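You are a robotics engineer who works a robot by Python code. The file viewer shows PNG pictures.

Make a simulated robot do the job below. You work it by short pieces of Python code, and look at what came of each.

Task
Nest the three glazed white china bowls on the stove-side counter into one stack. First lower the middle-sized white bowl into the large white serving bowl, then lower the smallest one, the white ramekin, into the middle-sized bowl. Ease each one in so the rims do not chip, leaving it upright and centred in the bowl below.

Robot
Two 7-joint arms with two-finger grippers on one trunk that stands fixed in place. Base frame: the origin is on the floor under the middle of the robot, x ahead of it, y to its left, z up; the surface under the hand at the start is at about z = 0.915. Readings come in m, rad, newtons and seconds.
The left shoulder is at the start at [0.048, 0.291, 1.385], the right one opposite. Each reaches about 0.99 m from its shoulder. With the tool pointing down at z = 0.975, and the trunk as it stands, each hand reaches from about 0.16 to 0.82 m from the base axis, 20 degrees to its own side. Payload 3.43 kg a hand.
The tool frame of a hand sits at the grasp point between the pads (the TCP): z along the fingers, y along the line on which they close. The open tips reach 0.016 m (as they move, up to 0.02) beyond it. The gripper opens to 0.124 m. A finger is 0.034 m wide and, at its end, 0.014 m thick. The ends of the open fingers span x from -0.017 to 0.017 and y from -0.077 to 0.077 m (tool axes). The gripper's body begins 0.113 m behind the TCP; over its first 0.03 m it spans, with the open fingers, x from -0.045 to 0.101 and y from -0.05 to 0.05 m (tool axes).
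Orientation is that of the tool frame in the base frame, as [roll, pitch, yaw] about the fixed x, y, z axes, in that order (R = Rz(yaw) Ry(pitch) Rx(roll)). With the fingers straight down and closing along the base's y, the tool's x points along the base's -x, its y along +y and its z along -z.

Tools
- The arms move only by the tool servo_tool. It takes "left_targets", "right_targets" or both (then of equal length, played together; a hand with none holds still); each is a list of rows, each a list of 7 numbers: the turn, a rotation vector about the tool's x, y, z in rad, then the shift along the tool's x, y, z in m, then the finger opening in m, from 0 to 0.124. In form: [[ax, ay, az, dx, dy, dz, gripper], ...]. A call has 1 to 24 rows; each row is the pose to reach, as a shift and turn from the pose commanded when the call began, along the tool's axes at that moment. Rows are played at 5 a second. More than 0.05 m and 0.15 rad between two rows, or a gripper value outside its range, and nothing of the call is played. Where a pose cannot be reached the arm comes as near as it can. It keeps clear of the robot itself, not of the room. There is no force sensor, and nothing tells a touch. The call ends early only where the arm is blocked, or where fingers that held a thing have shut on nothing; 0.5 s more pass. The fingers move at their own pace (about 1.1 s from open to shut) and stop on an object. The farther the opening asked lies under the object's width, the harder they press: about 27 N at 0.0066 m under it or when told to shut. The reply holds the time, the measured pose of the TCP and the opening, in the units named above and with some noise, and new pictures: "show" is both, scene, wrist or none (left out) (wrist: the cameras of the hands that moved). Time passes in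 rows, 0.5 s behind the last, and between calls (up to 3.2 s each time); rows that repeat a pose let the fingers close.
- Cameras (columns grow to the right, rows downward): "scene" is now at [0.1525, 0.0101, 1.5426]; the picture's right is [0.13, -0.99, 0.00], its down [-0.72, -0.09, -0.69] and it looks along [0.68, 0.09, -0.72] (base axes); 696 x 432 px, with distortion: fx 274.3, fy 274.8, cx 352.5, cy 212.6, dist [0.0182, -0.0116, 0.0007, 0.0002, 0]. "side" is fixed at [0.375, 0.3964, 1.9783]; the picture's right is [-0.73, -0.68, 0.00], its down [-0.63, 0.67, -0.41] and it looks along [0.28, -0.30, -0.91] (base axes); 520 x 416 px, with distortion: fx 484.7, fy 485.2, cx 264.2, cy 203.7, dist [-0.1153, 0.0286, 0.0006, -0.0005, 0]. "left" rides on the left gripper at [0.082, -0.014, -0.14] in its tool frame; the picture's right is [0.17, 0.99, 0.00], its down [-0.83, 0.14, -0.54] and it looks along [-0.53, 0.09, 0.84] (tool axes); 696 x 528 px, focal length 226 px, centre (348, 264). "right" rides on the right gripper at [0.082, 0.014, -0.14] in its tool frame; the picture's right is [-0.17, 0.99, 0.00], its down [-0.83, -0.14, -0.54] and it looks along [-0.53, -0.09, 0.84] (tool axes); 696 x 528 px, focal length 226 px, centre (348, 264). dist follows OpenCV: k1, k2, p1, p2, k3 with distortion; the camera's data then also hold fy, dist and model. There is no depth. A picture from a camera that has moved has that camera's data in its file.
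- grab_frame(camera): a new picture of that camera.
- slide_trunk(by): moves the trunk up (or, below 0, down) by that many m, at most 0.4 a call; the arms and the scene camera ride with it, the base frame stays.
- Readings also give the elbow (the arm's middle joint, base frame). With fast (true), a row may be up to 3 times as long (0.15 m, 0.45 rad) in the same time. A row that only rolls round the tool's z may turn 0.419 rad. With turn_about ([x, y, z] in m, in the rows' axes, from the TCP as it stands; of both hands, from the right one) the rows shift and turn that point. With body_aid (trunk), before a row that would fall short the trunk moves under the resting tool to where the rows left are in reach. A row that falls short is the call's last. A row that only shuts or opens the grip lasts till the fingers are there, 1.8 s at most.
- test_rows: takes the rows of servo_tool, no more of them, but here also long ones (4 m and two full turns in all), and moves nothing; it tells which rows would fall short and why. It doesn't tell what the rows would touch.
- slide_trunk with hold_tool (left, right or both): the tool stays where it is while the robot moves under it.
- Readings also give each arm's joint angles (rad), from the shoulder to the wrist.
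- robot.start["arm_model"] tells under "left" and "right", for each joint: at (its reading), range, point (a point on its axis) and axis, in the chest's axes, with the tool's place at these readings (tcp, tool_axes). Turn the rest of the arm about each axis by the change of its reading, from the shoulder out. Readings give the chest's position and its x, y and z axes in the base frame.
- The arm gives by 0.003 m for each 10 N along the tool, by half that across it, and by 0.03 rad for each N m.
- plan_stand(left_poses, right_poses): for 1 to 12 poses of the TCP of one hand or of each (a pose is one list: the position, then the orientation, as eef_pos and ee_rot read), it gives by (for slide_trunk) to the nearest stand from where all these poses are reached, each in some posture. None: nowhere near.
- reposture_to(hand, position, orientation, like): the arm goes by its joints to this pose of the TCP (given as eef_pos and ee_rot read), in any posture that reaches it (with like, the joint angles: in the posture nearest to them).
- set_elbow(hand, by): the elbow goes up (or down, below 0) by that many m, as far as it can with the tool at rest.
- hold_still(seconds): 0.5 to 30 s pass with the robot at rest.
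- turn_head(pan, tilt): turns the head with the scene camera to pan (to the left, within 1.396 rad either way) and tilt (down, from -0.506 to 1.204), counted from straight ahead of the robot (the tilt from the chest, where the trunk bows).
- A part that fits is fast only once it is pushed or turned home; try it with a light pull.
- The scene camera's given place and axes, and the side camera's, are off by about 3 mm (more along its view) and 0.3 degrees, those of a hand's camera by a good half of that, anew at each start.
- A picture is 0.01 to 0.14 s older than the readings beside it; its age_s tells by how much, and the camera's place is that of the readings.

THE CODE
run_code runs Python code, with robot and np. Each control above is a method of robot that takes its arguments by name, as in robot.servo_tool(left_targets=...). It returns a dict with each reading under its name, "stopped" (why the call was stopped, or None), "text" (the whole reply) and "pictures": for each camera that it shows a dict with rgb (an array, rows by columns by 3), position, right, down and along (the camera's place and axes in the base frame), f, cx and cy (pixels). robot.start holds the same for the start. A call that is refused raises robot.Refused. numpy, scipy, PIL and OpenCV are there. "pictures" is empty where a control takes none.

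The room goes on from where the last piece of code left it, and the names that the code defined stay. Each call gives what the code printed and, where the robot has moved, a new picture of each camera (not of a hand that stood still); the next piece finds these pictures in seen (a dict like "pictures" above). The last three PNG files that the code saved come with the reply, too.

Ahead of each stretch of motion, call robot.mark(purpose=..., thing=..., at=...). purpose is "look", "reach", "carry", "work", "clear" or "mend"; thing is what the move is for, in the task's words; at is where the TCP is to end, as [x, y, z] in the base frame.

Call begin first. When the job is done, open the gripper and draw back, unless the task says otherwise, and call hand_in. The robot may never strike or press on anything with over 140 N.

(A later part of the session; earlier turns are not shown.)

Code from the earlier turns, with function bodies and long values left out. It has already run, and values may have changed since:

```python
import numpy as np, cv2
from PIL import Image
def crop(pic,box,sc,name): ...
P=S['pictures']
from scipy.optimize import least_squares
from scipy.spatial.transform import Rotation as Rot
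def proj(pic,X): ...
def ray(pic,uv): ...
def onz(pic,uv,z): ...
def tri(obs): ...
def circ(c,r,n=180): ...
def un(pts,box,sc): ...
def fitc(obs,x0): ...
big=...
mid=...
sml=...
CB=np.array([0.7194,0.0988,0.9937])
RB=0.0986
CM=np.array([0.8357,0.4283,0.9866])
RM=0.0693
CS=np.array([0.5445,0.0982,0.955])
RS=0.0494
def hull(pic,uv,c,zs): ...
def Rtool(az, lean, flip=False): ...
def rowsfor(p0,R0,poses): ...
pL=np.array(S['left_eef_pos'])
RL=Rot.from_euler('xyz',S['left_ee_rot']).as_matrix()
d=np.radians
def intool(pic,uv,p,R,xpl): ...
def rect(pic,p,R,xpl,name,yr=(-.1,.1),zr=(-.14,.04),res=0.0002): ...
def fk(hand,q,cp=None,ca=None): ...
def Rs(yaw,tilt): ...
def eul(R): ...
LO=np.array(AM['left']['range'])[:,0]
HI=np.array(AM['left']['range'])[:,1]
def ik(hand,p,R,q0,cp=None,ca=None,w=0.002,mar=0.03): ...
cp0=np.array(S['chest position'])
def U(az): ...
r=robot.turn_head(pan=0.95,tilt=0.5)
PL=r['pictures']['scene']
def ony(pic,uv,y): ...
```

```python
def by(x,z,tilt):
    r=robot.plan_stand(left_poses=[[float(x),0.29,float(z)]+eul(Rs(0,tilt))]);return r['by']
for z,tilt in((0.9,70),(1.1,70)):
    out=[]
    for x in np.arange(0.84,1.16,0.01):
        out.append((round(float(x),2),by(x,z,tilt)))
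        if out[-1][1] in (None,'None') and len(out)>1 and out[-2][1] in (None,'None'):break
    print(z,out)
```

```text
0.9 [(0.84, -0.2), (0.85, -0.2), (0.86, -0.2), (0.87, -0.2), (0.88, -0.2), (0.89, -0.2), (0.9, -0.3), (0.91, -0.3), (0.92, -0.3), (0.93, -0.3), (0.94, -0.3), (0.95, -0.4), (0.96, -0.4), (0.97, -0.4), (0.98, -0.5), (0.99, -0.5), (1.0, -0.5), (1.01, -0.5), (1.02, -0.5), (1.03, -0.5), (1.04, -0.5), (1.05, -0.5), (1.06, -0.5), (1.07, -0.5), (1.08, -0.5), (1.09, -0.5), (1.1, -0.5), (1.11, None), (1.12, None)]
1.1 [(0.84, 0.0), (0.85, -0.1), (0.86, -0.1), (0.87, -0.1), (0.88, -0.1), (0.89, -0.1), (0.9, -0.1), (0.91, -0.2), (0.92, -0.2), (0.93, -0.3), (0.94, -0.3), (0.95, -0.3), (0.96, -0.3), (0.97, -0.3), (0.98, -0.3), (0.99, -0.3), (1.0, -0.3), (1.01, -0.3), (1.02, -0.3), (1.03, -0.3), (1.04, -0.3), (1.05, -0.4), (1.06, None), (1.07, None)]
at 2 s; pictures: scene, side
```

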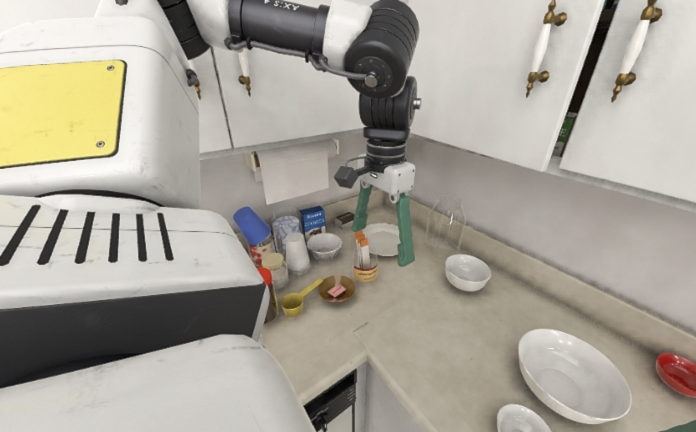

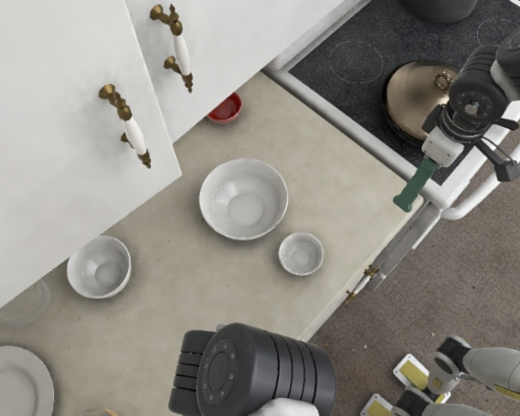

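```python
def xmax_real(z,tilt,lo=0.9,hi=1.15):
    b=None
    for i in range(7):
        m=(lo+hi)/2;v=by(m,z,tilt)
        if v is None:hi=m
        else:lo=m;b=v
    return lo,b
def xmax_model(z,tilt,dz):
    R=Rs(0,tilt)
    def f(v):
        a,B,_,_=fk('left',v,cp0+[0,0,dz]);return np.r_[0.05*(a[0]-1.3),a[1]-.29,a[2]-z,Rot.from_matrix(R.T@B).as_rotvec()]
    r=least_squares(f,[2.1,.3,-2.2,.5,-.6,.2,2.2],bounds=(LO+.01,HI-.01));return fk('left',r.x,cp0+[0,0,dz])[0][0]
for z in(1.5,1.42,1.34,1.26,1.18):
    x,b=xmax_real(z,70);print(z,round(x,3),b,None if b is None else round(x-xmax_model(z,70,b),3))
```

```text
1.5 0.955 0.0 -0.033
1.42 0.978 -0.1 -0.003
1.34 1.0 -0.1 -0.004
1.26 1.011 -0.1 -0.005
1.18 1.029 -0.3 0.035
at 2 s; pictures: scene, side
```

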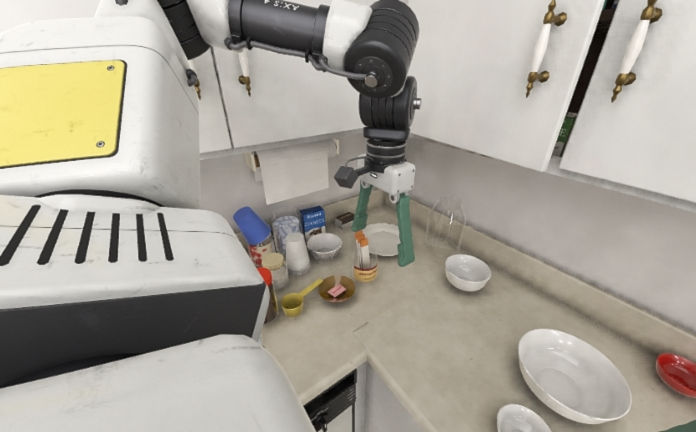

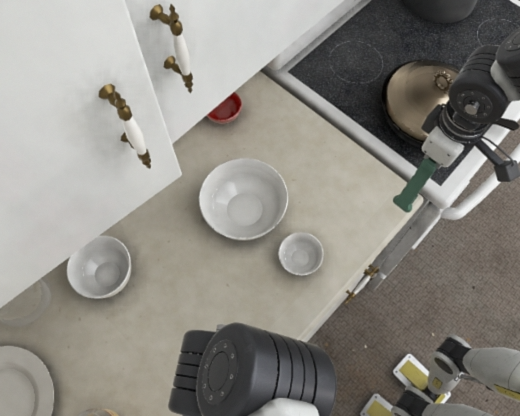

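```python
robot.mark(purpose="reach",thing="middle-sized white bowl",at=[0.43,0.408,1.07])
r=robot.slide_trunk(by=-0.2)
print(r['text'])
pitch=np.arcsin(r['chest axes'][2][0])-np.arcsin(0.3159)
r=robot.turn_head(pan=0.3,tilt=float(0.58-pitch))
print(r['text']);last=r
```

```text
clock: 4.6
left_eef_pos: [0.4296, 0.4071, 1.0699]
left_ee_rot: [-3.138, 0.001, -3.141]
left_gripper_width: 0.1241
left_joint angles: [0.37, 2.316, 0.492, 2.224, -1.194, 0.656, 2.63]
left_elbow: [0.1852, 0.5633, 1.4419]
right_eef_pos: [0.429, -0.063, 1.0588]
right_ee_rot: [3.14, 0.002, 3.141]
right_gripper_width: 0.124
right_joint angles: [2.719, 0.234, -1.534, 2.037, -1.461, 0.55, -2.866]
right_elbow: [0.4205, -0.349, 1.3805]
trunk travel left (down, up): [-0.332, 0.259]
chest position: [0.0793, -0.0006, 1.1908]
chest axes: [[0.8274, 0.0, -0.5617], [0.0, 1.0, 0.0], [0.5617, 0.0, 0.8274]]
head pan, tilt: [0.951, 0.499]
clock: 6.0
left_eef_pos: [0.4298, 0.4069, 1.0695]
left_ee_rot: [-3.138, 0.001, -3.141]
left_gripper_width: 0.1241
left_joint angles: [0.37, 2.316, 0.492, 2.224, -1.194, 0.656, 2.63]
left_elbow: [0.1852, 0.5633, 1.4419]
right_eef_pos: [0.429, -0.0628, 1.0589]
right_ee_rot: [-3.142, 0.002, 3.141]
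right_gripper_width: 0.124
right_joint angles: [2.717, 0.232, -1.534, 2.037, -1.461, 0.548, -2.866]
right_elbow: [0.4205, -0.349, 1.3805]
trunk travel left (down, up): [-0.332, 0.259]
chest position: [0.0794, -0.0006, 1.1908]
chest axes: [[0.8273, 0.0, -0.5618], [0.0, 1.0, 0.0], [0.5618, 0.0, 0.8273]]
head pan, tilt: [0.298, 0.307]
at 6 s; pictures: scene, right, left, side
```

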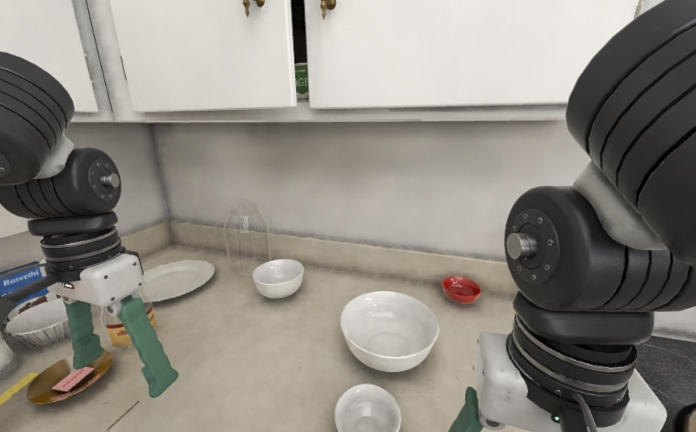

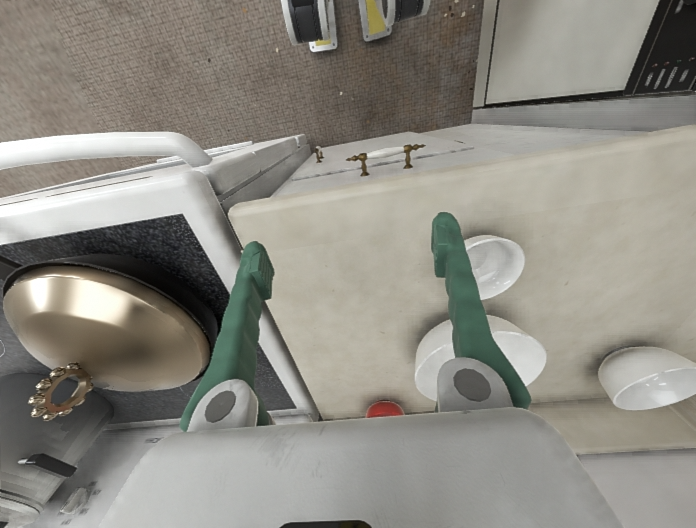

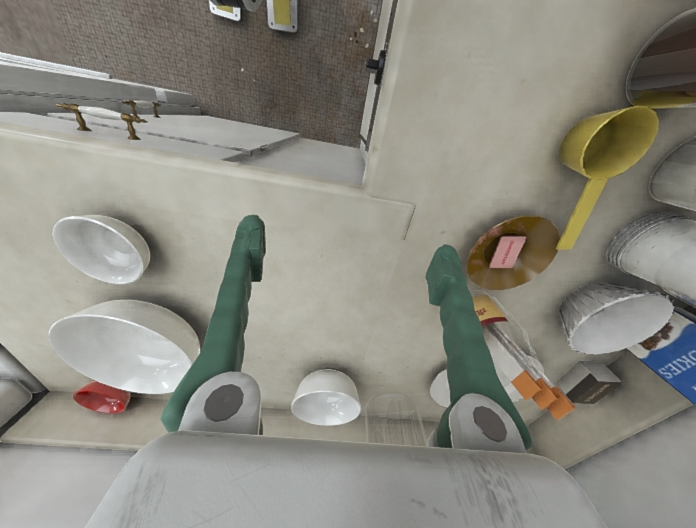

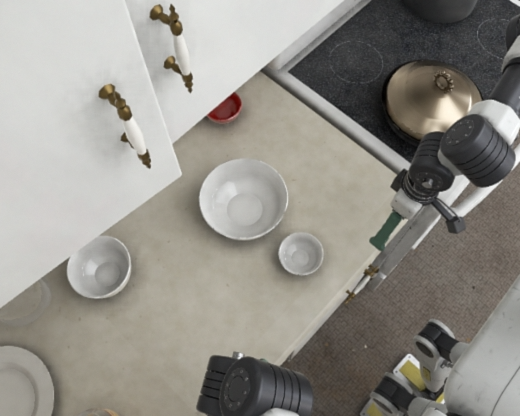

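```python
P2=dict(seen)
cp=np.array(last['chest position']);ca=np.array(last['chest axes'])
def pose(r,h): return np.array(r[h+'_eef_pos']),Rot.from_euler('xyz',r[h+'_ee_rot']).as_matrix()
pL,RL=pose(last,'left');pR,RR=pose(last,'right')
def Rp(az,phi,wall=9,v=13):
    W=Rtool(d(az),d(wall),True)   # y points into the bowl
    return W@Rot.from_euler('y',phi,degrees=True).as_matrix()@Rot.from_euler('x',-v,degrees=True).as_matrix()
print(Rp(180,0)[:,2],Rp(180,20)[:,2])
for phi in (0,10,20,-10,-20):
    for az0 in (140,130,120):
        az=az0+1.5*phi*(1 if Rp(180,20)[1,2]<0 else -1)
        R=Rp(az,phi);g=CB+U(az)*0.069-[0,0,.008]
        q2,e2=ik('left',g,R,np.array([-.8,2.5,1.4,1.5,-1.1,0,0]),cp,ca,mar=0.02)
        q3,e3=ik('left',g+[0,0,.09],R,q2,cp,ca,mar=0.02)
        Rm=Rp(az+40,phi);gm=CM+U(az+40)*0.069-[0,0,.008]
        t=robot.test_rows(left_targets=rowsfor(pL,RL,[(gm+[-.02,0,.05],Rm,.04),(gm,Rm,.04),(gm+[-.06,-.03,.1],Rm,.0),(g+[0,0,.09],R,0),(g,R,0)]))['text']
        print(phi,az,q2.round(2),round(e2,3),round(e3,3),t[:140])
crop(P2['scene'],(230,240,450,432),5,'a.png')
crop(P2['left'],(30,200,380,440),4,'b.png')
crop(P2['right'],(400,220,696,430),4,'c.png')
```

```text
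[ 0.3746 -0.     -0.9272] [ 0.3654  0.3333 -0.8691]
0 140.0 [-0.75  2.55  1.55  1.75 -1.26  0.02  0.49] 0.016 0.024 left hand would fall short: row 4, 5 (row 4: joint 2, 5 at its end (1 is at the shoulder); short by 0.052 m and 0.14 rad; another posture of
0 130.0 [-0.75  2.55  1.54  1.67 -1.25  0.11  0.25] 0.011 0.02 left hand would fall short: row 4, 5 (row 4: joint 2 at its end (1 is at the shoulder); short by 0.041 m and 0.105 rad; another posture of t
0 120.0 [-0.75  2.55  1.53  1.58 -1.23  0.2   0.01] 0.011 0.022 left hand would fall short: row 4, 5 (row 4: joint 2 at its end (1 is at the shoulder); short by 0.044 m and 0.105 rad; another posture of t
10 125.0 [-0.76  2.55  1.56  1.76 -1.28 -0.05  0.21] 0.013 0.021 left hand would fall short: row 4, 5 (row 4: joint 2, 5 at its end (1 is at the shoulder); short by 0.046 m and 0.122 rad; another posture o
10 115.0 [-0.76  2.55  1.55  1.67 -1.24  0.03 -0.04] 0.006 0.016 left hand would fall short: row 4, 5 (row 4: joint 2 at its end (1 is at the shoulder); short by 0.031 m and 0.087 rad; another posture of t
10 105.0 [-0.76  2.55  1.53  1.57 -1.22  0.12 -0.28] 0.006 0.017 left hand would fall short: row 4, 5 (row 4: joint 2 at its end (1 is at the shoulder); short by 0.032 m and 0.087 rad; another posture of t
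20 110.0 [-0.69  2.55  1.43  1.77 -1.15 -0.1  -0.05] 0.0 0.007 left hand would fall short: row 4 (row 4: joint 2 at its end (1 is at the shoulder); short by 0.01 m and 0.017 rad; another posture of the a
20 100.0 [-0.7   2.52  1.42  1.69 -1.08  0.01 -0.3 ] 0.0 0.001 every row is in reach
20 90.0 [-0.7   2.53  1.39  1.59 -1.03  0.13 -0.53] 0.0 0.003 left hand would fall short: row 4 (row 4: joint 2, 5 at its end (1 is at the shoulder); short by 0.23 m and 4.52 rad; another posture of the
-10 155.0 [-0.75  2.55  1.55  1.76 -1.21  0.06  0.78] 0.01 0.018 left hand would fall short: row 4, 5 (row 4: joint 2 at its end (1 is at the shoulder); short by 0.037 m and 0.105 rad; another posture of t
-10 145.0 [-0.75  2.55  1.54  1.68 -1.21  0.16  0.54] 0.005 0.014 left hand would fall short: row 4, 5 (row 4: joint 2 at its end (1 is at the shoulder); short by 0.022 m and 0.052 rad; another posture of t
-10 135.0 [-0.75  2.55  1.52  1.59 -1.2   0.26  0.3 ] 0.006 0.016 left hand would fall short: row 4, 5 (row 4: joint 2 at its end (1 is at the shoulder); short by 0.03 m and 0.087 rad; another posture of th
-20 170.0 [-0.81  2.54  1.62  1.8  -1.18  0.01  1.07] 0.0 0.005 left hand would fall short: row 4 (row 4: joint 2 at its end (1 is at the shoulder); short by 0.006 m and 0.017 rad; another posture of the 
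-20 160.0 [-0.82  2.51  1.62  1.73 -1.16  0.12  0.83] 0.0 0.0 every row is in reach
-20 150.0 [-0.82  2.51  1.61  1.63 -1.18  0.25  0.58] 0.0 0.0 every row is in reach
at 6 s; pictures: scene, side, a.png, b.png, c.png
```

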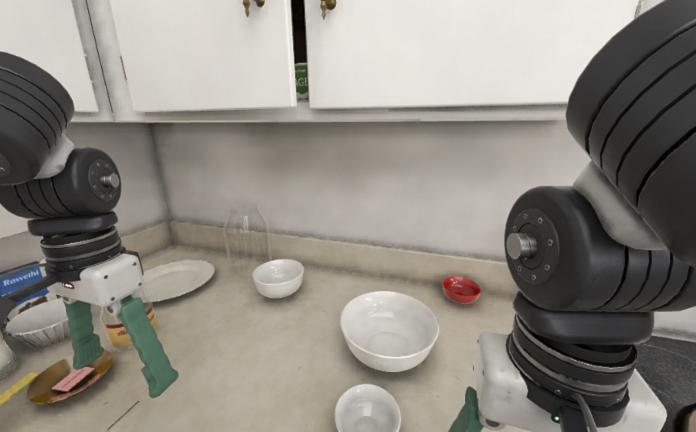

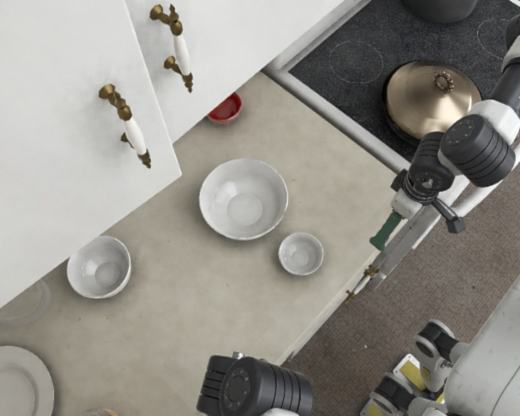

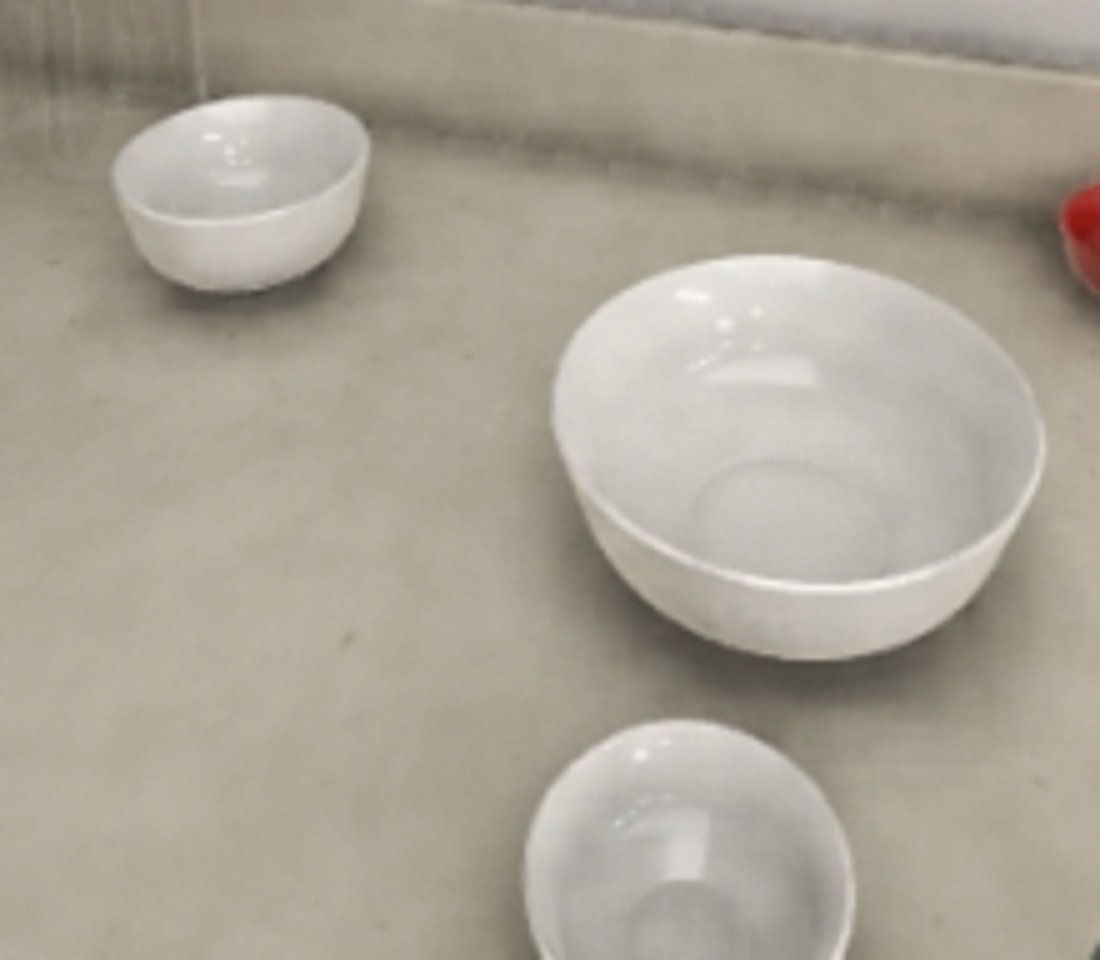

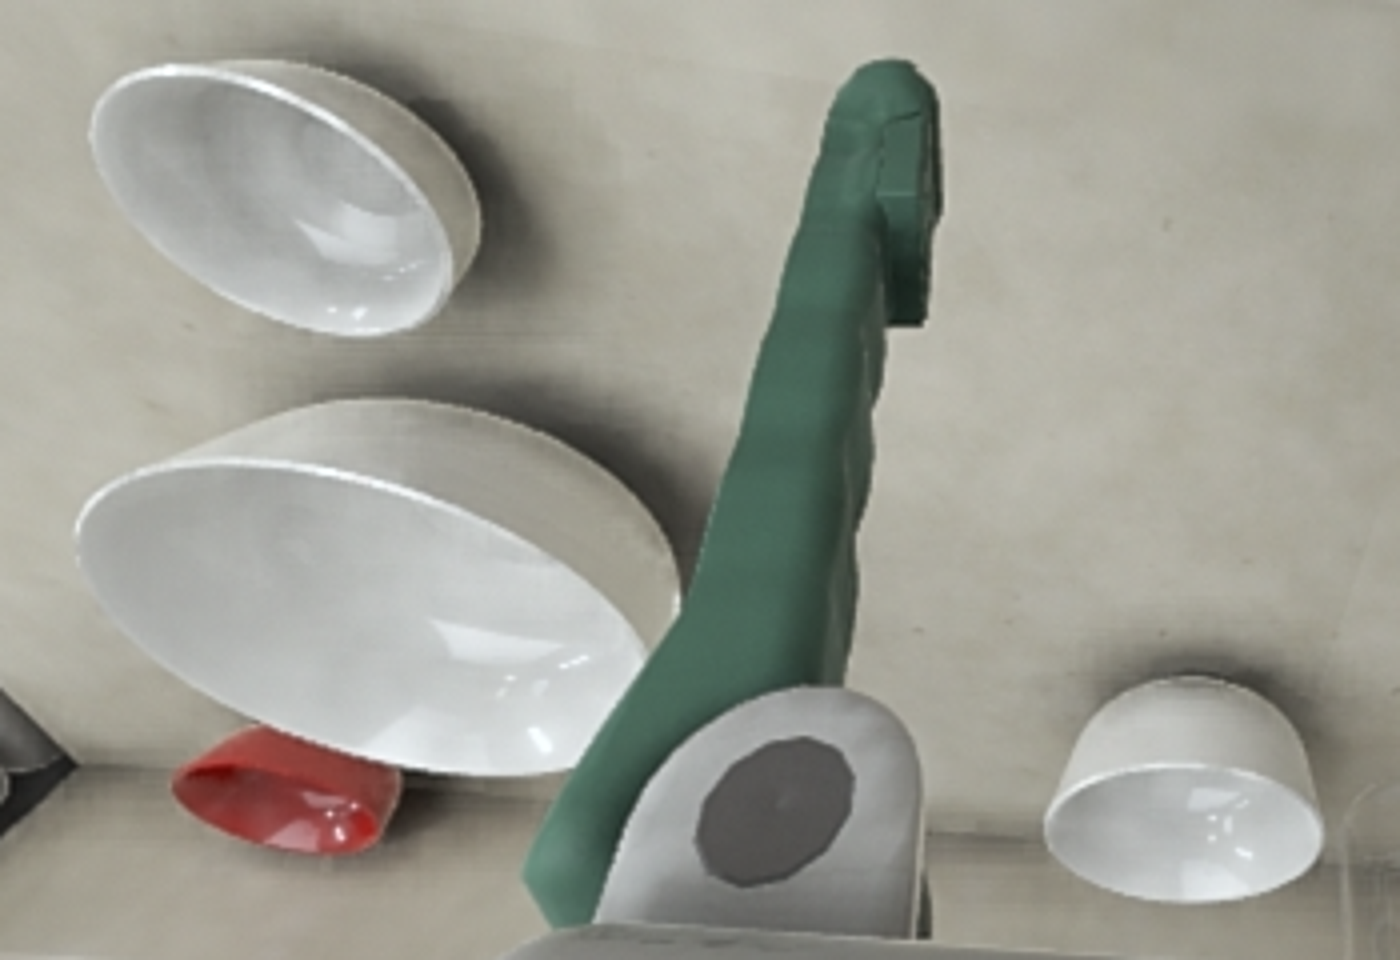

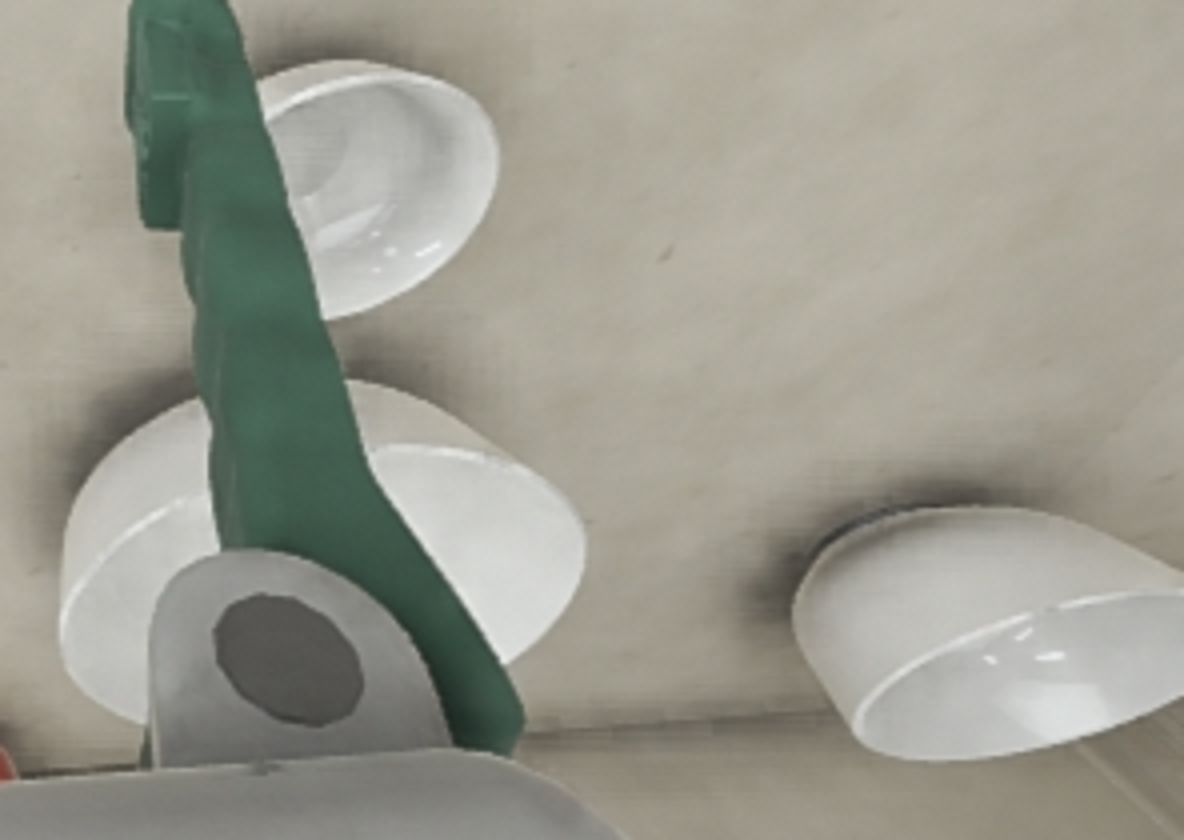

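```python
b2=(230,240);l2=(30,200);r2=(400,220)
big+= [(P2['scene'],un([(554,410),(580,335),(660,277),(770,257),(880,277),(980,335),(1043,440),(1010,520),(920,574),(820,590),(710,568),(610,505)],b2,5)),
 (P2['left'],un([(78,540),(115,490),(180,466),(260,462),(380,485),(500,540),(600,612),(130,622),(260,720),(400,766),(500,774)],l2,4)),
 (P2['right'],un([(62,635),(85,582),(130,535),(190,500),(85,690),(420,449),(500,460),(560,498),(585,548),(555,622)],r2,4))]
mid+= [(P2['scene'],un([(114,178),(145,130),(205,104),(280,96),(340,108),(369,145),(340,185),(280,210),(200,222),(140,210)],b2,5)),
 (P2['left'],un([(1046,830),(1080,791),(1130,772),(1185,765),(1240,772),(1295,795),(1322,835),(1285,882),(1190,902),(1090,880)],l2,4)),
 (P2['right'],un([(856,725),(885,682),(950,642),(1040,610),(1130,594),(880,752),(950,760),(1060,742),(1170,700)],r2,4))]
sml+= [(P2['scene'],un([(526,880),(545,795),(600,742),(680,720),(760,742),(825,805),(853,895),(842,950),(540,945)],b2,5)),
 (P2['left'],un([(92,135),(115,88),(175,68),(270,90),(360,140),(430,220),(448,275),(420,322),(355,335),(250,305),(140,225)],l2,4)),
 (P2['right'],un([(275,115),(330,88),(390,77),(450,88),(488,120),(498,165),(470,235),(400,295),(330,318)],r2,4))]
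for n,o,x0 in [('big',big,[.68,.09,.98,.1]),('mid',mid,[.78,.42,.98,.06]),('sml',sml,[.55,.09,.96,.05])]:
    print(n,fitc(o,x0))
from scipy.spatial.transform import Slerp
def ease(n,a=0.3):
    t=np.linspace(0,1,400);v=np.minimum(1,np.minimum(t,1-t)/a);v=np.sin(v*np.pi/2);s=np.cumsum(v);s/=s[-1]
    return np.interp(np.arange(1,n+1)/n,t,s)
def line(p0,R0,g0,p1,R1,g1,n,a=0.3):
    sl=Slerp([0,1],Rot.from_matrix([R0,R1]))
    return [(p0+(p1-p0)*s,sl(min(s,1)).as_matrix(),g0+(g1-g0)*s) for s in ease(n,a)]
def go(hand,poses,**k):
    global last
    p,R=pose(last,hand)
    r=robot.servo_tool(**{hand+'_targets':rowsfor(p,R,poses)},**k);last=r
    p,R=pose(r,hand)
    print('stopped',r['stopped'],'t',r['clock'],'pos',p,'err',p-poses[-1][0],'rot err',Rot.from_matrix(poses[-1][1].T@R).as_rotvec(),'w',r[hand+'_gripper_width'],'\n q',r[hand+'_joint angles'],'elbow',r[hand+'_elbow'],'chest',r['chest position'])
    return r
def fl(p): return [float(v) for v in p]
R=Rp(195,-20);g=CM+U(195)*0.069
h=g+np.array([-.025,0.003,.06])
poses=line(pL,RL,.124,h,R,.034,14,0.25)
q=np.array(last['left_joint angles'])
for p_,R_,_ in poses:
    q,e=ik('left',p_,R_,q,cp,ca);print(p_,round(e,3),fk('left',q,cp,ca)[2][3:6].round(2).tolist())
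t=robot.test_rows(left_targets=rowsfor(pL,RL,poses))['text'];print(t)
if t.startswith('every'):
    robot.mark(purpose="reach",thing="middle-sized white bowl",at=fl(g))
    go('left',poses)
```

```text
big (array([0.7186, 0.0975, 0.9938, 0.0983]), np.float64(0.0034350744398068305))
mid (array([0.8374, 0.4286, 0.9854, 0.0694]), np.float64(0.0033867527099557967))
sml (array([0.5435, 0.0979, 0.9571, 0.0489]), np.float64(0.0021760103900833982))
[0.4361 0.407  1.069 ] 0.0 [[0.19, 0.56, 1.44], [0.39, 0.38, 1.38], [0.43, 0.41, 1.31]]
[0.4532 0.4074 1.0678] 0.0 [[0.19, 0.56, 1.44], [0.4, 0.38, 1.38], [0.44, 0.41, 1.31]]
[0.4778 0.4079 1.066 ] 0.0 [[0.2, 0.55, 1.44], [0.41, 0.39, 1.37], [0.46, 0.41, 1.31]]
[0.5051 0.4085 1.064 ] 0.0 [[0.22, 0.55, 1.44], [0.43, 0.39, 1.37], [0.47, 0.41, 1.31]]
[0.5325 0.409  1.062 ] 0.0 [[0.23, 0.55, 1.44], [0.44, 0.39, 1.37], [0.49, 0.41, 1.3]]
[0.56   0.4096 1.06  ] 0.0 [[0.24, 0.55, 1.43], [0.46, 0.4, 1.36], [0.51, 0.42, 1.3]]
[0.5874 0.4102 1.058 ] 0.0 [[0.25, 0.54, 1.43], [0.48, 0.41, 1.36], [0.52, 0.42, 1.29]]
[0.6148 0.4108 1.056 ] 0.0 [[0.26, 0.54, 1.42], [0.49, 0.41, 1.35], [0.54, 0.43, 1.29]]
[0.6423 0.4113 1.054 ] 0.0 [[0.27, 0.54, 1.42], [0.51, 0.42, 1.35], [0.56, 0.43, 1.28]]
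[0.6697 0.4119 1.052 ] 0.0 [[0.28, 0.54, 1.41], [0.53, 0.43, 1.34], [0.58, 0.44, 1.28]]
[0.697  0.4125 1.05  ] 0.0 [[0.29, 0.53, 1.41], [0.54, 0.44, 1.33], [0.6, 0.45, 1.27]]
[0.7214 0.413  1.0482] 0.0 [[0.31, 0.53, 1.4], [0.56, 0.45, 1.32], [0.62, 0.46, 1.26]]
[0.7382 0.4133 1.047 ] 0.0 [[0.32, 0.53, 1.39], [0.57, 0.46, 1.32], [0.63, 0.47, 1.26]]
[0.7441 0.4134 1.0466] 0.0 [[0.32, 0.53, 1.39], [0.58, 0.46, 1.31], [0.64, 0.47, 1.26]]
every row is in reach
stopped None t 9.4 pos [0.7444 0.4123 1.0475] err [ 0.0003 -0.0011  0.0009] rot err [-0.0035  0.004   0.0024] w 0.0332 
 q [-0.147, 2.423, 0.527, 1.517, -0.604, 0.461, 1.173] elbow [0.3214, 0.5308, 1.381] chest [0.0801, -0.0003, 1.1905]
at 9 s; pictures: scene, left, side
```

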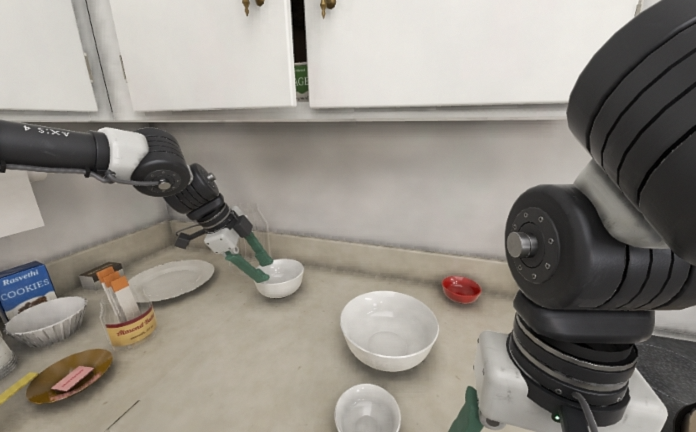

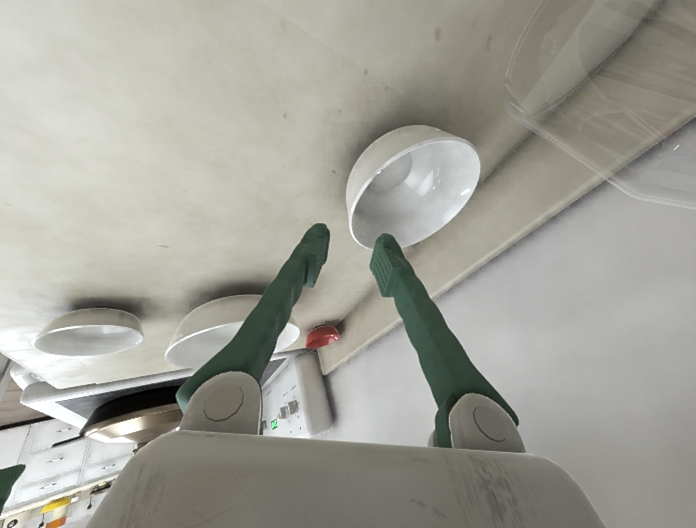

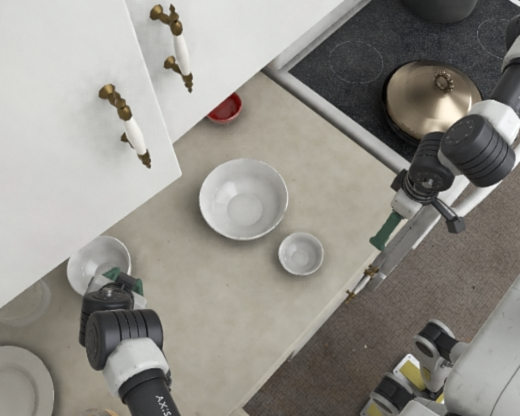

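```python
P3=dict(seen);pL,RL=pose(last,'left')
rect(P3['left'],pL,RL,0.013,'a.png',yr=(-.06,.06),zr=(-.12,.04),res=0.00016)
def over(pic,box,sc,name,curves):
    im=Image.fromarray(pic['rgb']).crop(box);im=np.array(im.resize((im.width*sc,im.height*sc),Image.BICUBIC))
    for X,col in curves:
        for u in (proj(pic,X)-box[:2]+.5)*sc-.5:
            if np.all(np.abs(u)<1e4): cv2.circle(im,(int(round(u[0])),int(round(u[1]))),1,col,-1)
    Image.fromarray(im).save(name)
over(P3['left'],(290,110,500,310),5,'b.png',[(circ(CM,RM,90),(255,0,0))])
over(P3['left'],(20,280,320,390),4,'c.png',[(circ(CB,RB,90),(255,0,0)),(circ(CS,RS,90),(255,0,0))])
```

```text
at 9 s; pictures: a.png, b.png, c.png
```

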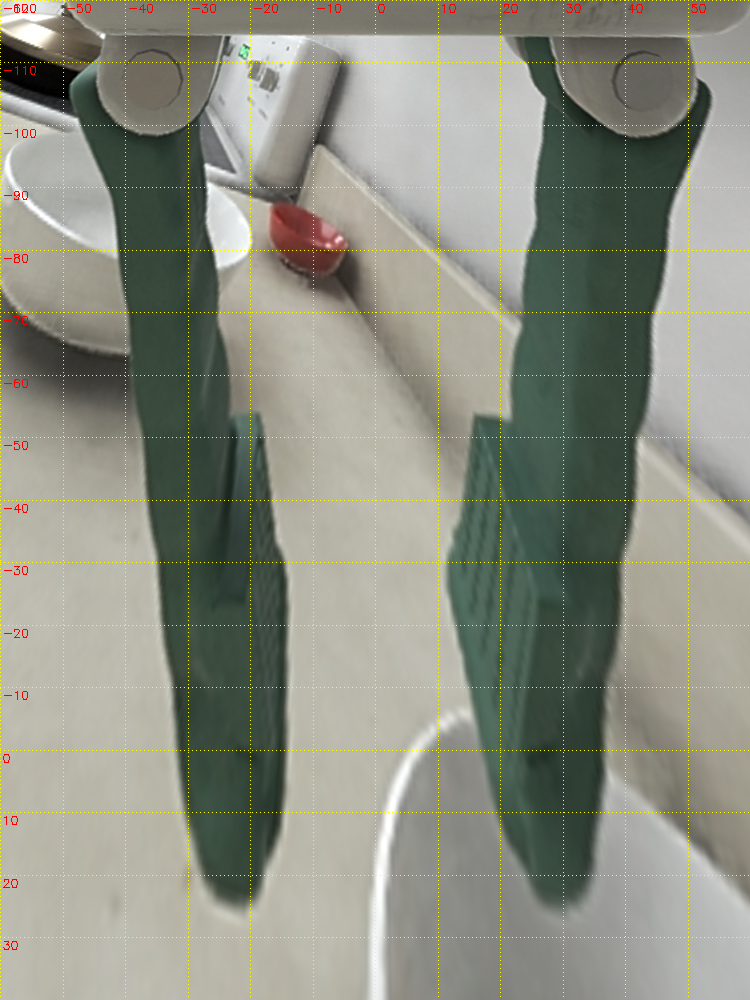

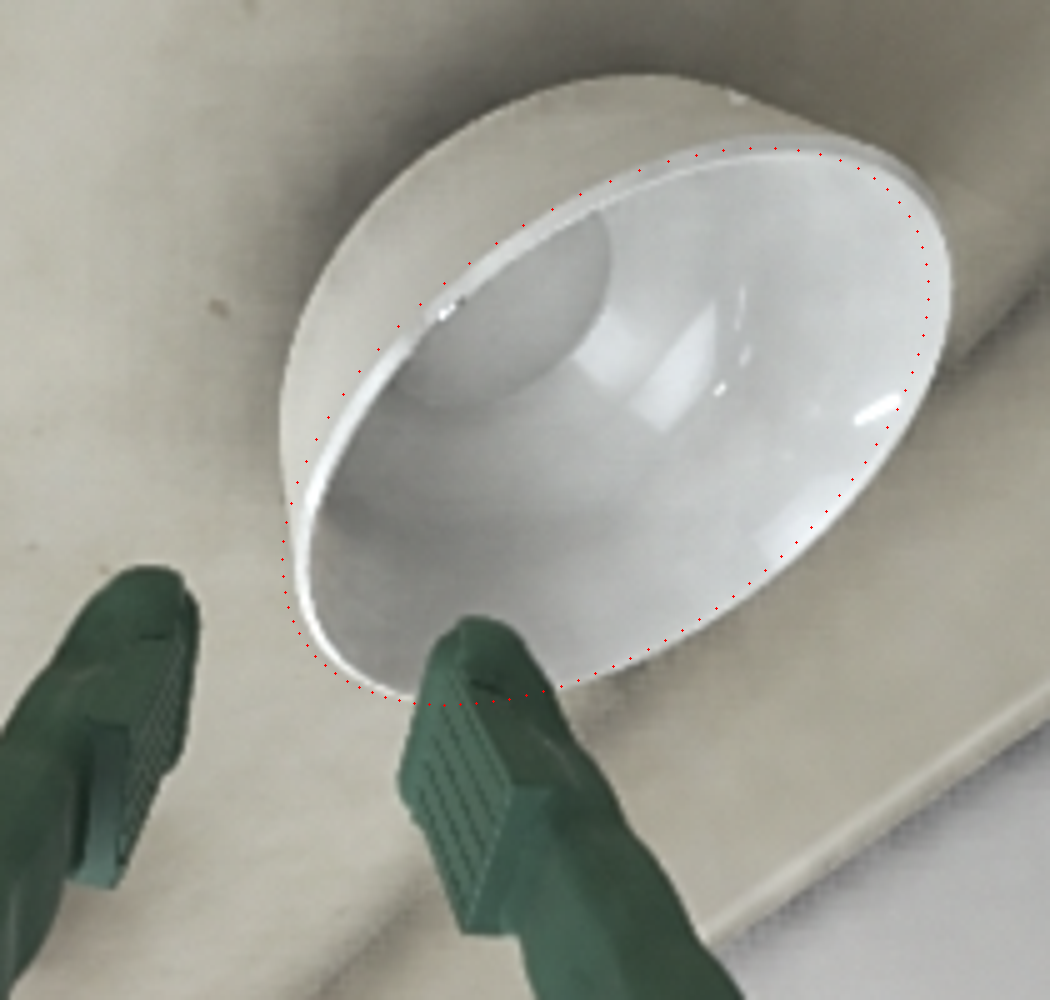

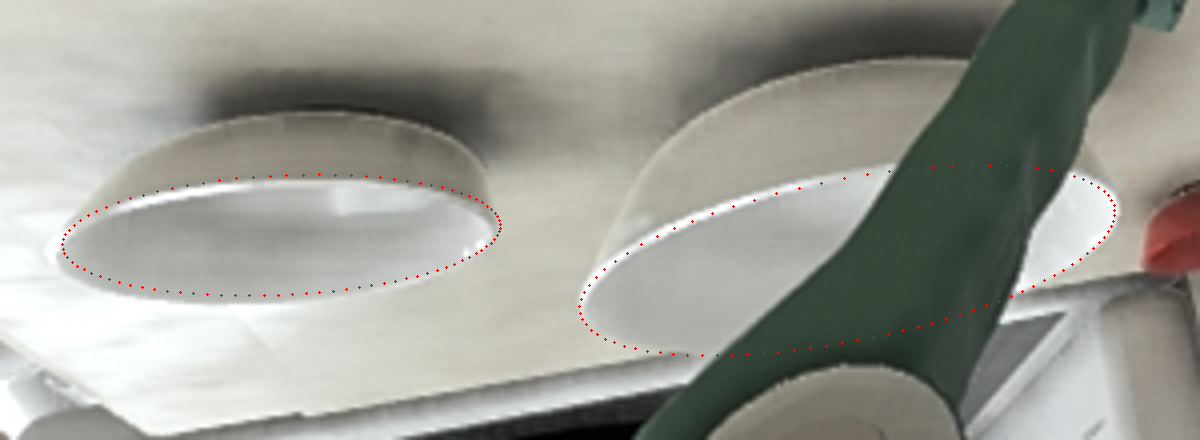

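```python
def corr(pic,R,off):
    q=dict(pic);q['position']=pic['position']+R@np.array(off);return q
offL=[0,-0.0026,0]
pts=un([(297,550),(310,480),(350,400),(420,322),(500,245),(600,186),(700,148),(790,137),(870,155),(925,200),(950,280),(935,370),(880,470),(800,555),(700,630),(600,678),(400,701),(340,672),(307,615)],(290,110),5)
for off in([0,0,0],offL):
    pc=corr(P3['left'],RL,off)
    for rr in (0.069,0.0695,0.07):
        s=least_squares(lambda p:np.linalg.norm(onz(pc,pts,p[2])[:,:2]-p[:2],axis=1)-rr,CM);print(off,rr,s.x,s.fun.std())
def finger_outer(w,sign=-1):
    # outer-face edge points of one finger in the tool frame at opening w
    P_=[]
    for z,y,x in [(0.016,.029,.013),(0.01,.0325,.014),(0,.0335,.012),(-.01,.0345,.010),(-.02,.036,.009),(-.03,.037,.009),(-.04,.038,.009),(-.05,.039,.009),(-.07,.041,.009)]:
        a=(w-0.033)/2/0.115;v=np.array([y-.038,z+.106]);v=np.array([v[0]*np.cos(a)+v[1]*np.sin(a),-v[0]*np.sin(a)+v[1]*np.cos(a)])
        P_.append([x,sign*(v[0]+.038),v[1]-.106])
    P_=np.array(P_);t=np.linspace(0,len(P_)-1,90);P_=np.stack([np.interp(t,range(len(P_)),P_[:,i]) for i in range(3)],1)
    return np.r_[P_,P_*[-1,1,1]]
def pinch(C,az,D,phi=-20,wall=9):
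    R=Rp(az,phi,wall);tang=R[:,2]-U(az)*(R[:,2]@U(az));tang[2]=0;tang/=np.linalg.norm(tang)
    T=C+U(az)*0.0655-[0,0,D]+tang*0.003
    return T-R[:,2]*0.009,R
for D in(.012,.015,.018):
  for wall in (6,9):
    p,R=pinch(np.zeros(3),155,D,wall=wall);X=p+finger_outer(.005)@R.T
    m=X[:,2]<0.0;print(D,wall,np.linalg.norm(X[m,:2],axis=1).max())
```

```text
[0, 0, 0] 0.069 [0.8348 0.4319 0.9907] 0.00044263905791177644
[0, 0, 0] 0.0695 [0.8361 0.4313 0.9897] 0.0004458465873198673
[0, 0, 0] 0.07 [0.8374 0.4307 0.9886] 0.00044905411672944274
[0, -0.0026, 0] 0.069 [0.8325 0.4311 0.9898] 0.0004426390579149095
[0, -0.0026, 0] 0.0695 [0.8338 0.4305 0.9887] 0.00044584658731382687
[0, -0.0026, 0] 0.07 [0.8351 0.4299 0.9877] 0.00044905411672422404
0.012 6 0.09691250307485885
0.012 9 0.09917596691778631
0.015 6 0.0990457821794077
0.015 9 0.10141203899703057
0.018 6 0.10160815000447469
0.018 9 0.10357418048600026
at 9 s; pictures: none, as the robot has not moved
```

```python
CM=np.array([0.8351,0.4297,0.9872]);RM=0.0697
gp,gR=pinch(CM,195,0.014,wall=8)
poses=line(pL,RL,.034,gp,gR,.034,7,0.4)
poses=[(p,R,.034 if i<4 else .022) for i,(p,R,_) in enumerate(poses)]+[(gp,gR,.022),(gp,gR,0.0)]
robot.mark(purpose="reach",thing="middle-sized white bowl",at=fl(gp))
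r=go('left',poses)
```

```text
stopped None t 11.9 pos [0.7701 0.4128 0.9811] err [0.0013 0.0009 0.    ] rot err [ 0.0071  0.0041 -0.0035] w 0.006 
 q [-0.316, 2.456, 0.541, 1.414, -0.522, 0.45, 1.166] elbow [0.357, 0.5217, 1.3472] chest [0.0801, -0.0003, 1.1905]
at 12 s; pictures: scene, left, side
```

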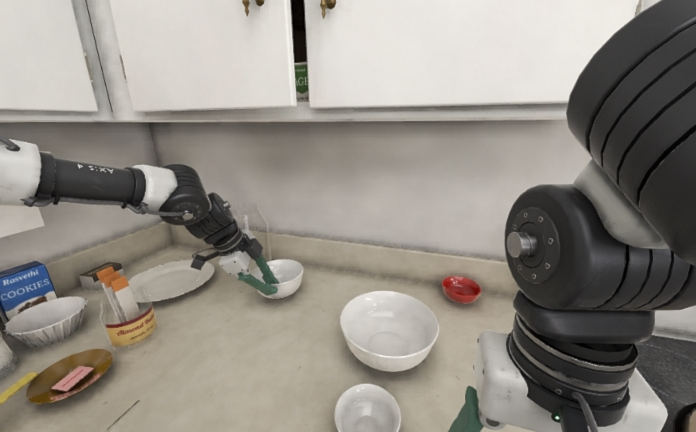

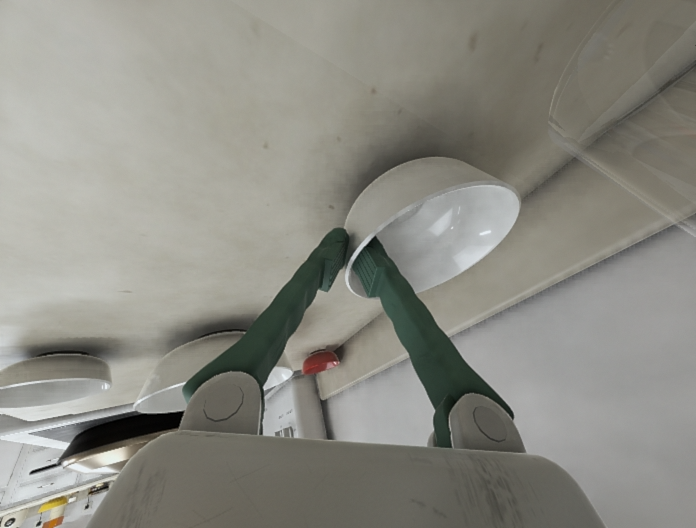

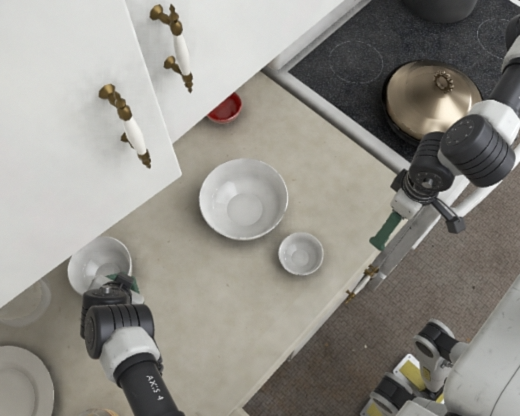

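```python
P4=dict(seen);pL,RL=pose(last,'left');pG,RG=pL.copy(),RL.copy()
over(corr(P4['left'],RL,offL),(300,140,540,320),5,'a.png',[(circ(CM,RM,90),(255,0,0))])
over(P4['scene'],(230,230,330,320),8,'b.png',[(circ(CM,RM,60),(255,0,0))])
from scipy.interpolate import PchipInterpolator
def Rz(a): return Rot.from_euler('z',a,degrees=True).as_matrix()
def held(c,yaw,C0,p0,R0): return c+Rz(yaw)@(p0-C0),Rz(yaw)@R0
def spline(way,ts,n):
    f=PchipInterpolator(ts,np.array(way),axis=0);return [f(i) for i in range(1,n+1)]
way=[np.r_[CM,0],np.r_[CM+[0,0,.004],0],np.r_[CM+[-.004,-.002,.025],0],[.805,.40,1.06,-5],[.765,.30,1.092,-20],[.735,.18,1.095,-34],[.7215,.103,1.093,-40],[.721,.098,1.092,-40]]
ts=[0,1,3,6,10,14,17,18]
carry=[(*held(w[:3],w[3],CM,pG,RG),0.0) for w in spline(way,ts,18)]
q=np.array(last['left_joint angles'])
for p_,R_,_ in carry:
    q,e=ik('left',p_,R_,q,cp,ca,mar=.02);print(p_,round(e,3),q.round(2),fk('left',q,cp,ca)[2][3:6].round(2).tolist())
print(robot.test_rows(left_targets=rowsfor(pL,RL,carry+[(*held(np.array([.722,.096,.995]),-40,CM,pG,RG),0)]))['text'])
```

```text
[0.7701 0.4128 0.9851] 0.0 [-0.31  2.46  0.54  1.41 -0.53  0.46  1.17] [[0.36, 0.52, 1.35], [0.61, 0.46, 1.26], [0.67, 0.47, 1.2]]
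[0.7689 0.4122 0.9939] 0.0 [-0.29  2.46  0.54  1.41 -0.54  0.47  1.17] [[0.35, 0.52, 1.35], [0.61, 0.46, 1.27], [0.67, 0.47, 1.21]]
[0.7661 0.4108 1.0061] 0.0 [-0.27  2.46  0.54  1.42 -0.55  0.48  1.17] [[0.35, 0.52, 1.36], [0.61, 0.46, 1.28], [0.66, 0.47, 1.22]]
[0.7598 0.4067 1.0216] 0.0 [-0.23  2.46  0.54  1.44 -0.57  0.49  1.17] [[0.34, 0.52, 1.37], [0.6, 0.46, 1.29], [0.66, 0.46, 1.24]]
[0.7495 0.3988 1.0395] 0.0 [-0.19  2.45  0.54  1.47 -0.59  0.52  1.15] [[0.33, 0.52, 1.38], [0.59, 0.45, 1.31], [0.65, 0.46, 1.25]]
[0.7388 0.3888 1.0539] 0.0 [-0.15  2.45  0.54  1.5  -0.6   0.54  1.13] [[0.32, 0.52, 1.39], [0.58, 0.45, 1.32], [0.64, 0.45, 1.27]]
[0.7284 0.3743 1.0647] 0.0 [-0.12  2.45  0.54  1.54 -0.6   0.55  1.12] [[0.32, 0.52, 1.39], [0.58, 0.44, 1.33], [0.63, 0.44, 1.28]]
[0.7176 0.3538 1.0746] 0.0 [-0.09  2.46  0.55  1.57 -0.6   0.58  1.09] [[0.31, 0.52, 1.4], [0.57, 0.43, 1.34], [0.63, 0.43, 1.29]]
[0.7072 0.3302 1.0822] 0.0 [-0.08  2.48  0.57  1.6  -0.59  0.6   1.07] [[0.31, 0.51, 1.41], [0.56, 0.41, 1.35], [0.62, 0.41, 1.3]]
[0.6981 0.3064 1.0859] 0.0 [-0.07  2.49  0.59  1.62 -0.58  0.61  1.06] [[0.31, 0.51, 1.41], [0.56, 0.4, 1.35], [0.62, 0.39, 1.3]]
[0.6902 0.2818 1.0871] 0.0 [-0.08  2.51  0.61  1.65 -0.57  0.62  1.04] [[0.32, 0.5, 1.42], [0.56, 0.38, 1.35], [0.62, 0.37, 1.3]]
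[0.683  0.2552 1.0881] 0.0 [-0.08  2.54  0.63  1.66 -0.55  0.63  1.04] [[0.32, 0.49, 1.42], [0.56, 0.36, 1.35], [0.62, 0.35, 1.3]]
[0.6768 0.2282 1.0887] 0.0 [-0.12  2.55  0.72  1.67 -0.6   0.63  1.  ] [[0.33, 0.49, 1.41], [0.56, 0.34, 1.36], [0.62, 0.33, 1.3]]
[0.6717 0.2023 1.0889] 0.0 [-0.18  2.55  0.84  1.66 -0.69  0.61  0.96] [[0.34, 0.49, 1.4], [0.56, 0.32, 1.36], [0.62, 0.31, 1.3]]
[0.667  0.1747 1.0886] 0.0 [-0.27  2.55  1.01  1.65 -0.81  0.58  0.9 ] [[0.36, 0.48, 1.38], [0.56, 0.3, 1.36], [0.62, 0.28, 1.3]]
[0.663  0.148  1.0878] 0.0 [-0.43  2.55  1.29  1.61 -1.04  0.5   0.8 ] [[0.39, 0.48, 1.35], [0.57, 0.27, 1.36], [0.62, 0.26, 1.3]]
[0.6608 0.1318 1.0869] 0.005 [-0.56  2.55  1.5   1.6  -1.19  0.41  0.75] [[0.4, 0.48, 1.31], [0.57, 0.27, 1.37], [0.61, 0.24, 1.3]]
[0.6603 0.1268 1.0859] 0.007 [-0.57  2.55  1.5   1.61 -1.18  0.4   0.76] [[0.41, 0.48, 1.31], [0.57, 0.26, 1.36], [0.61, 0.24, 1.3]]
every row is in reach
at 12 s; pictures: scene, side, a.png, b.png
```

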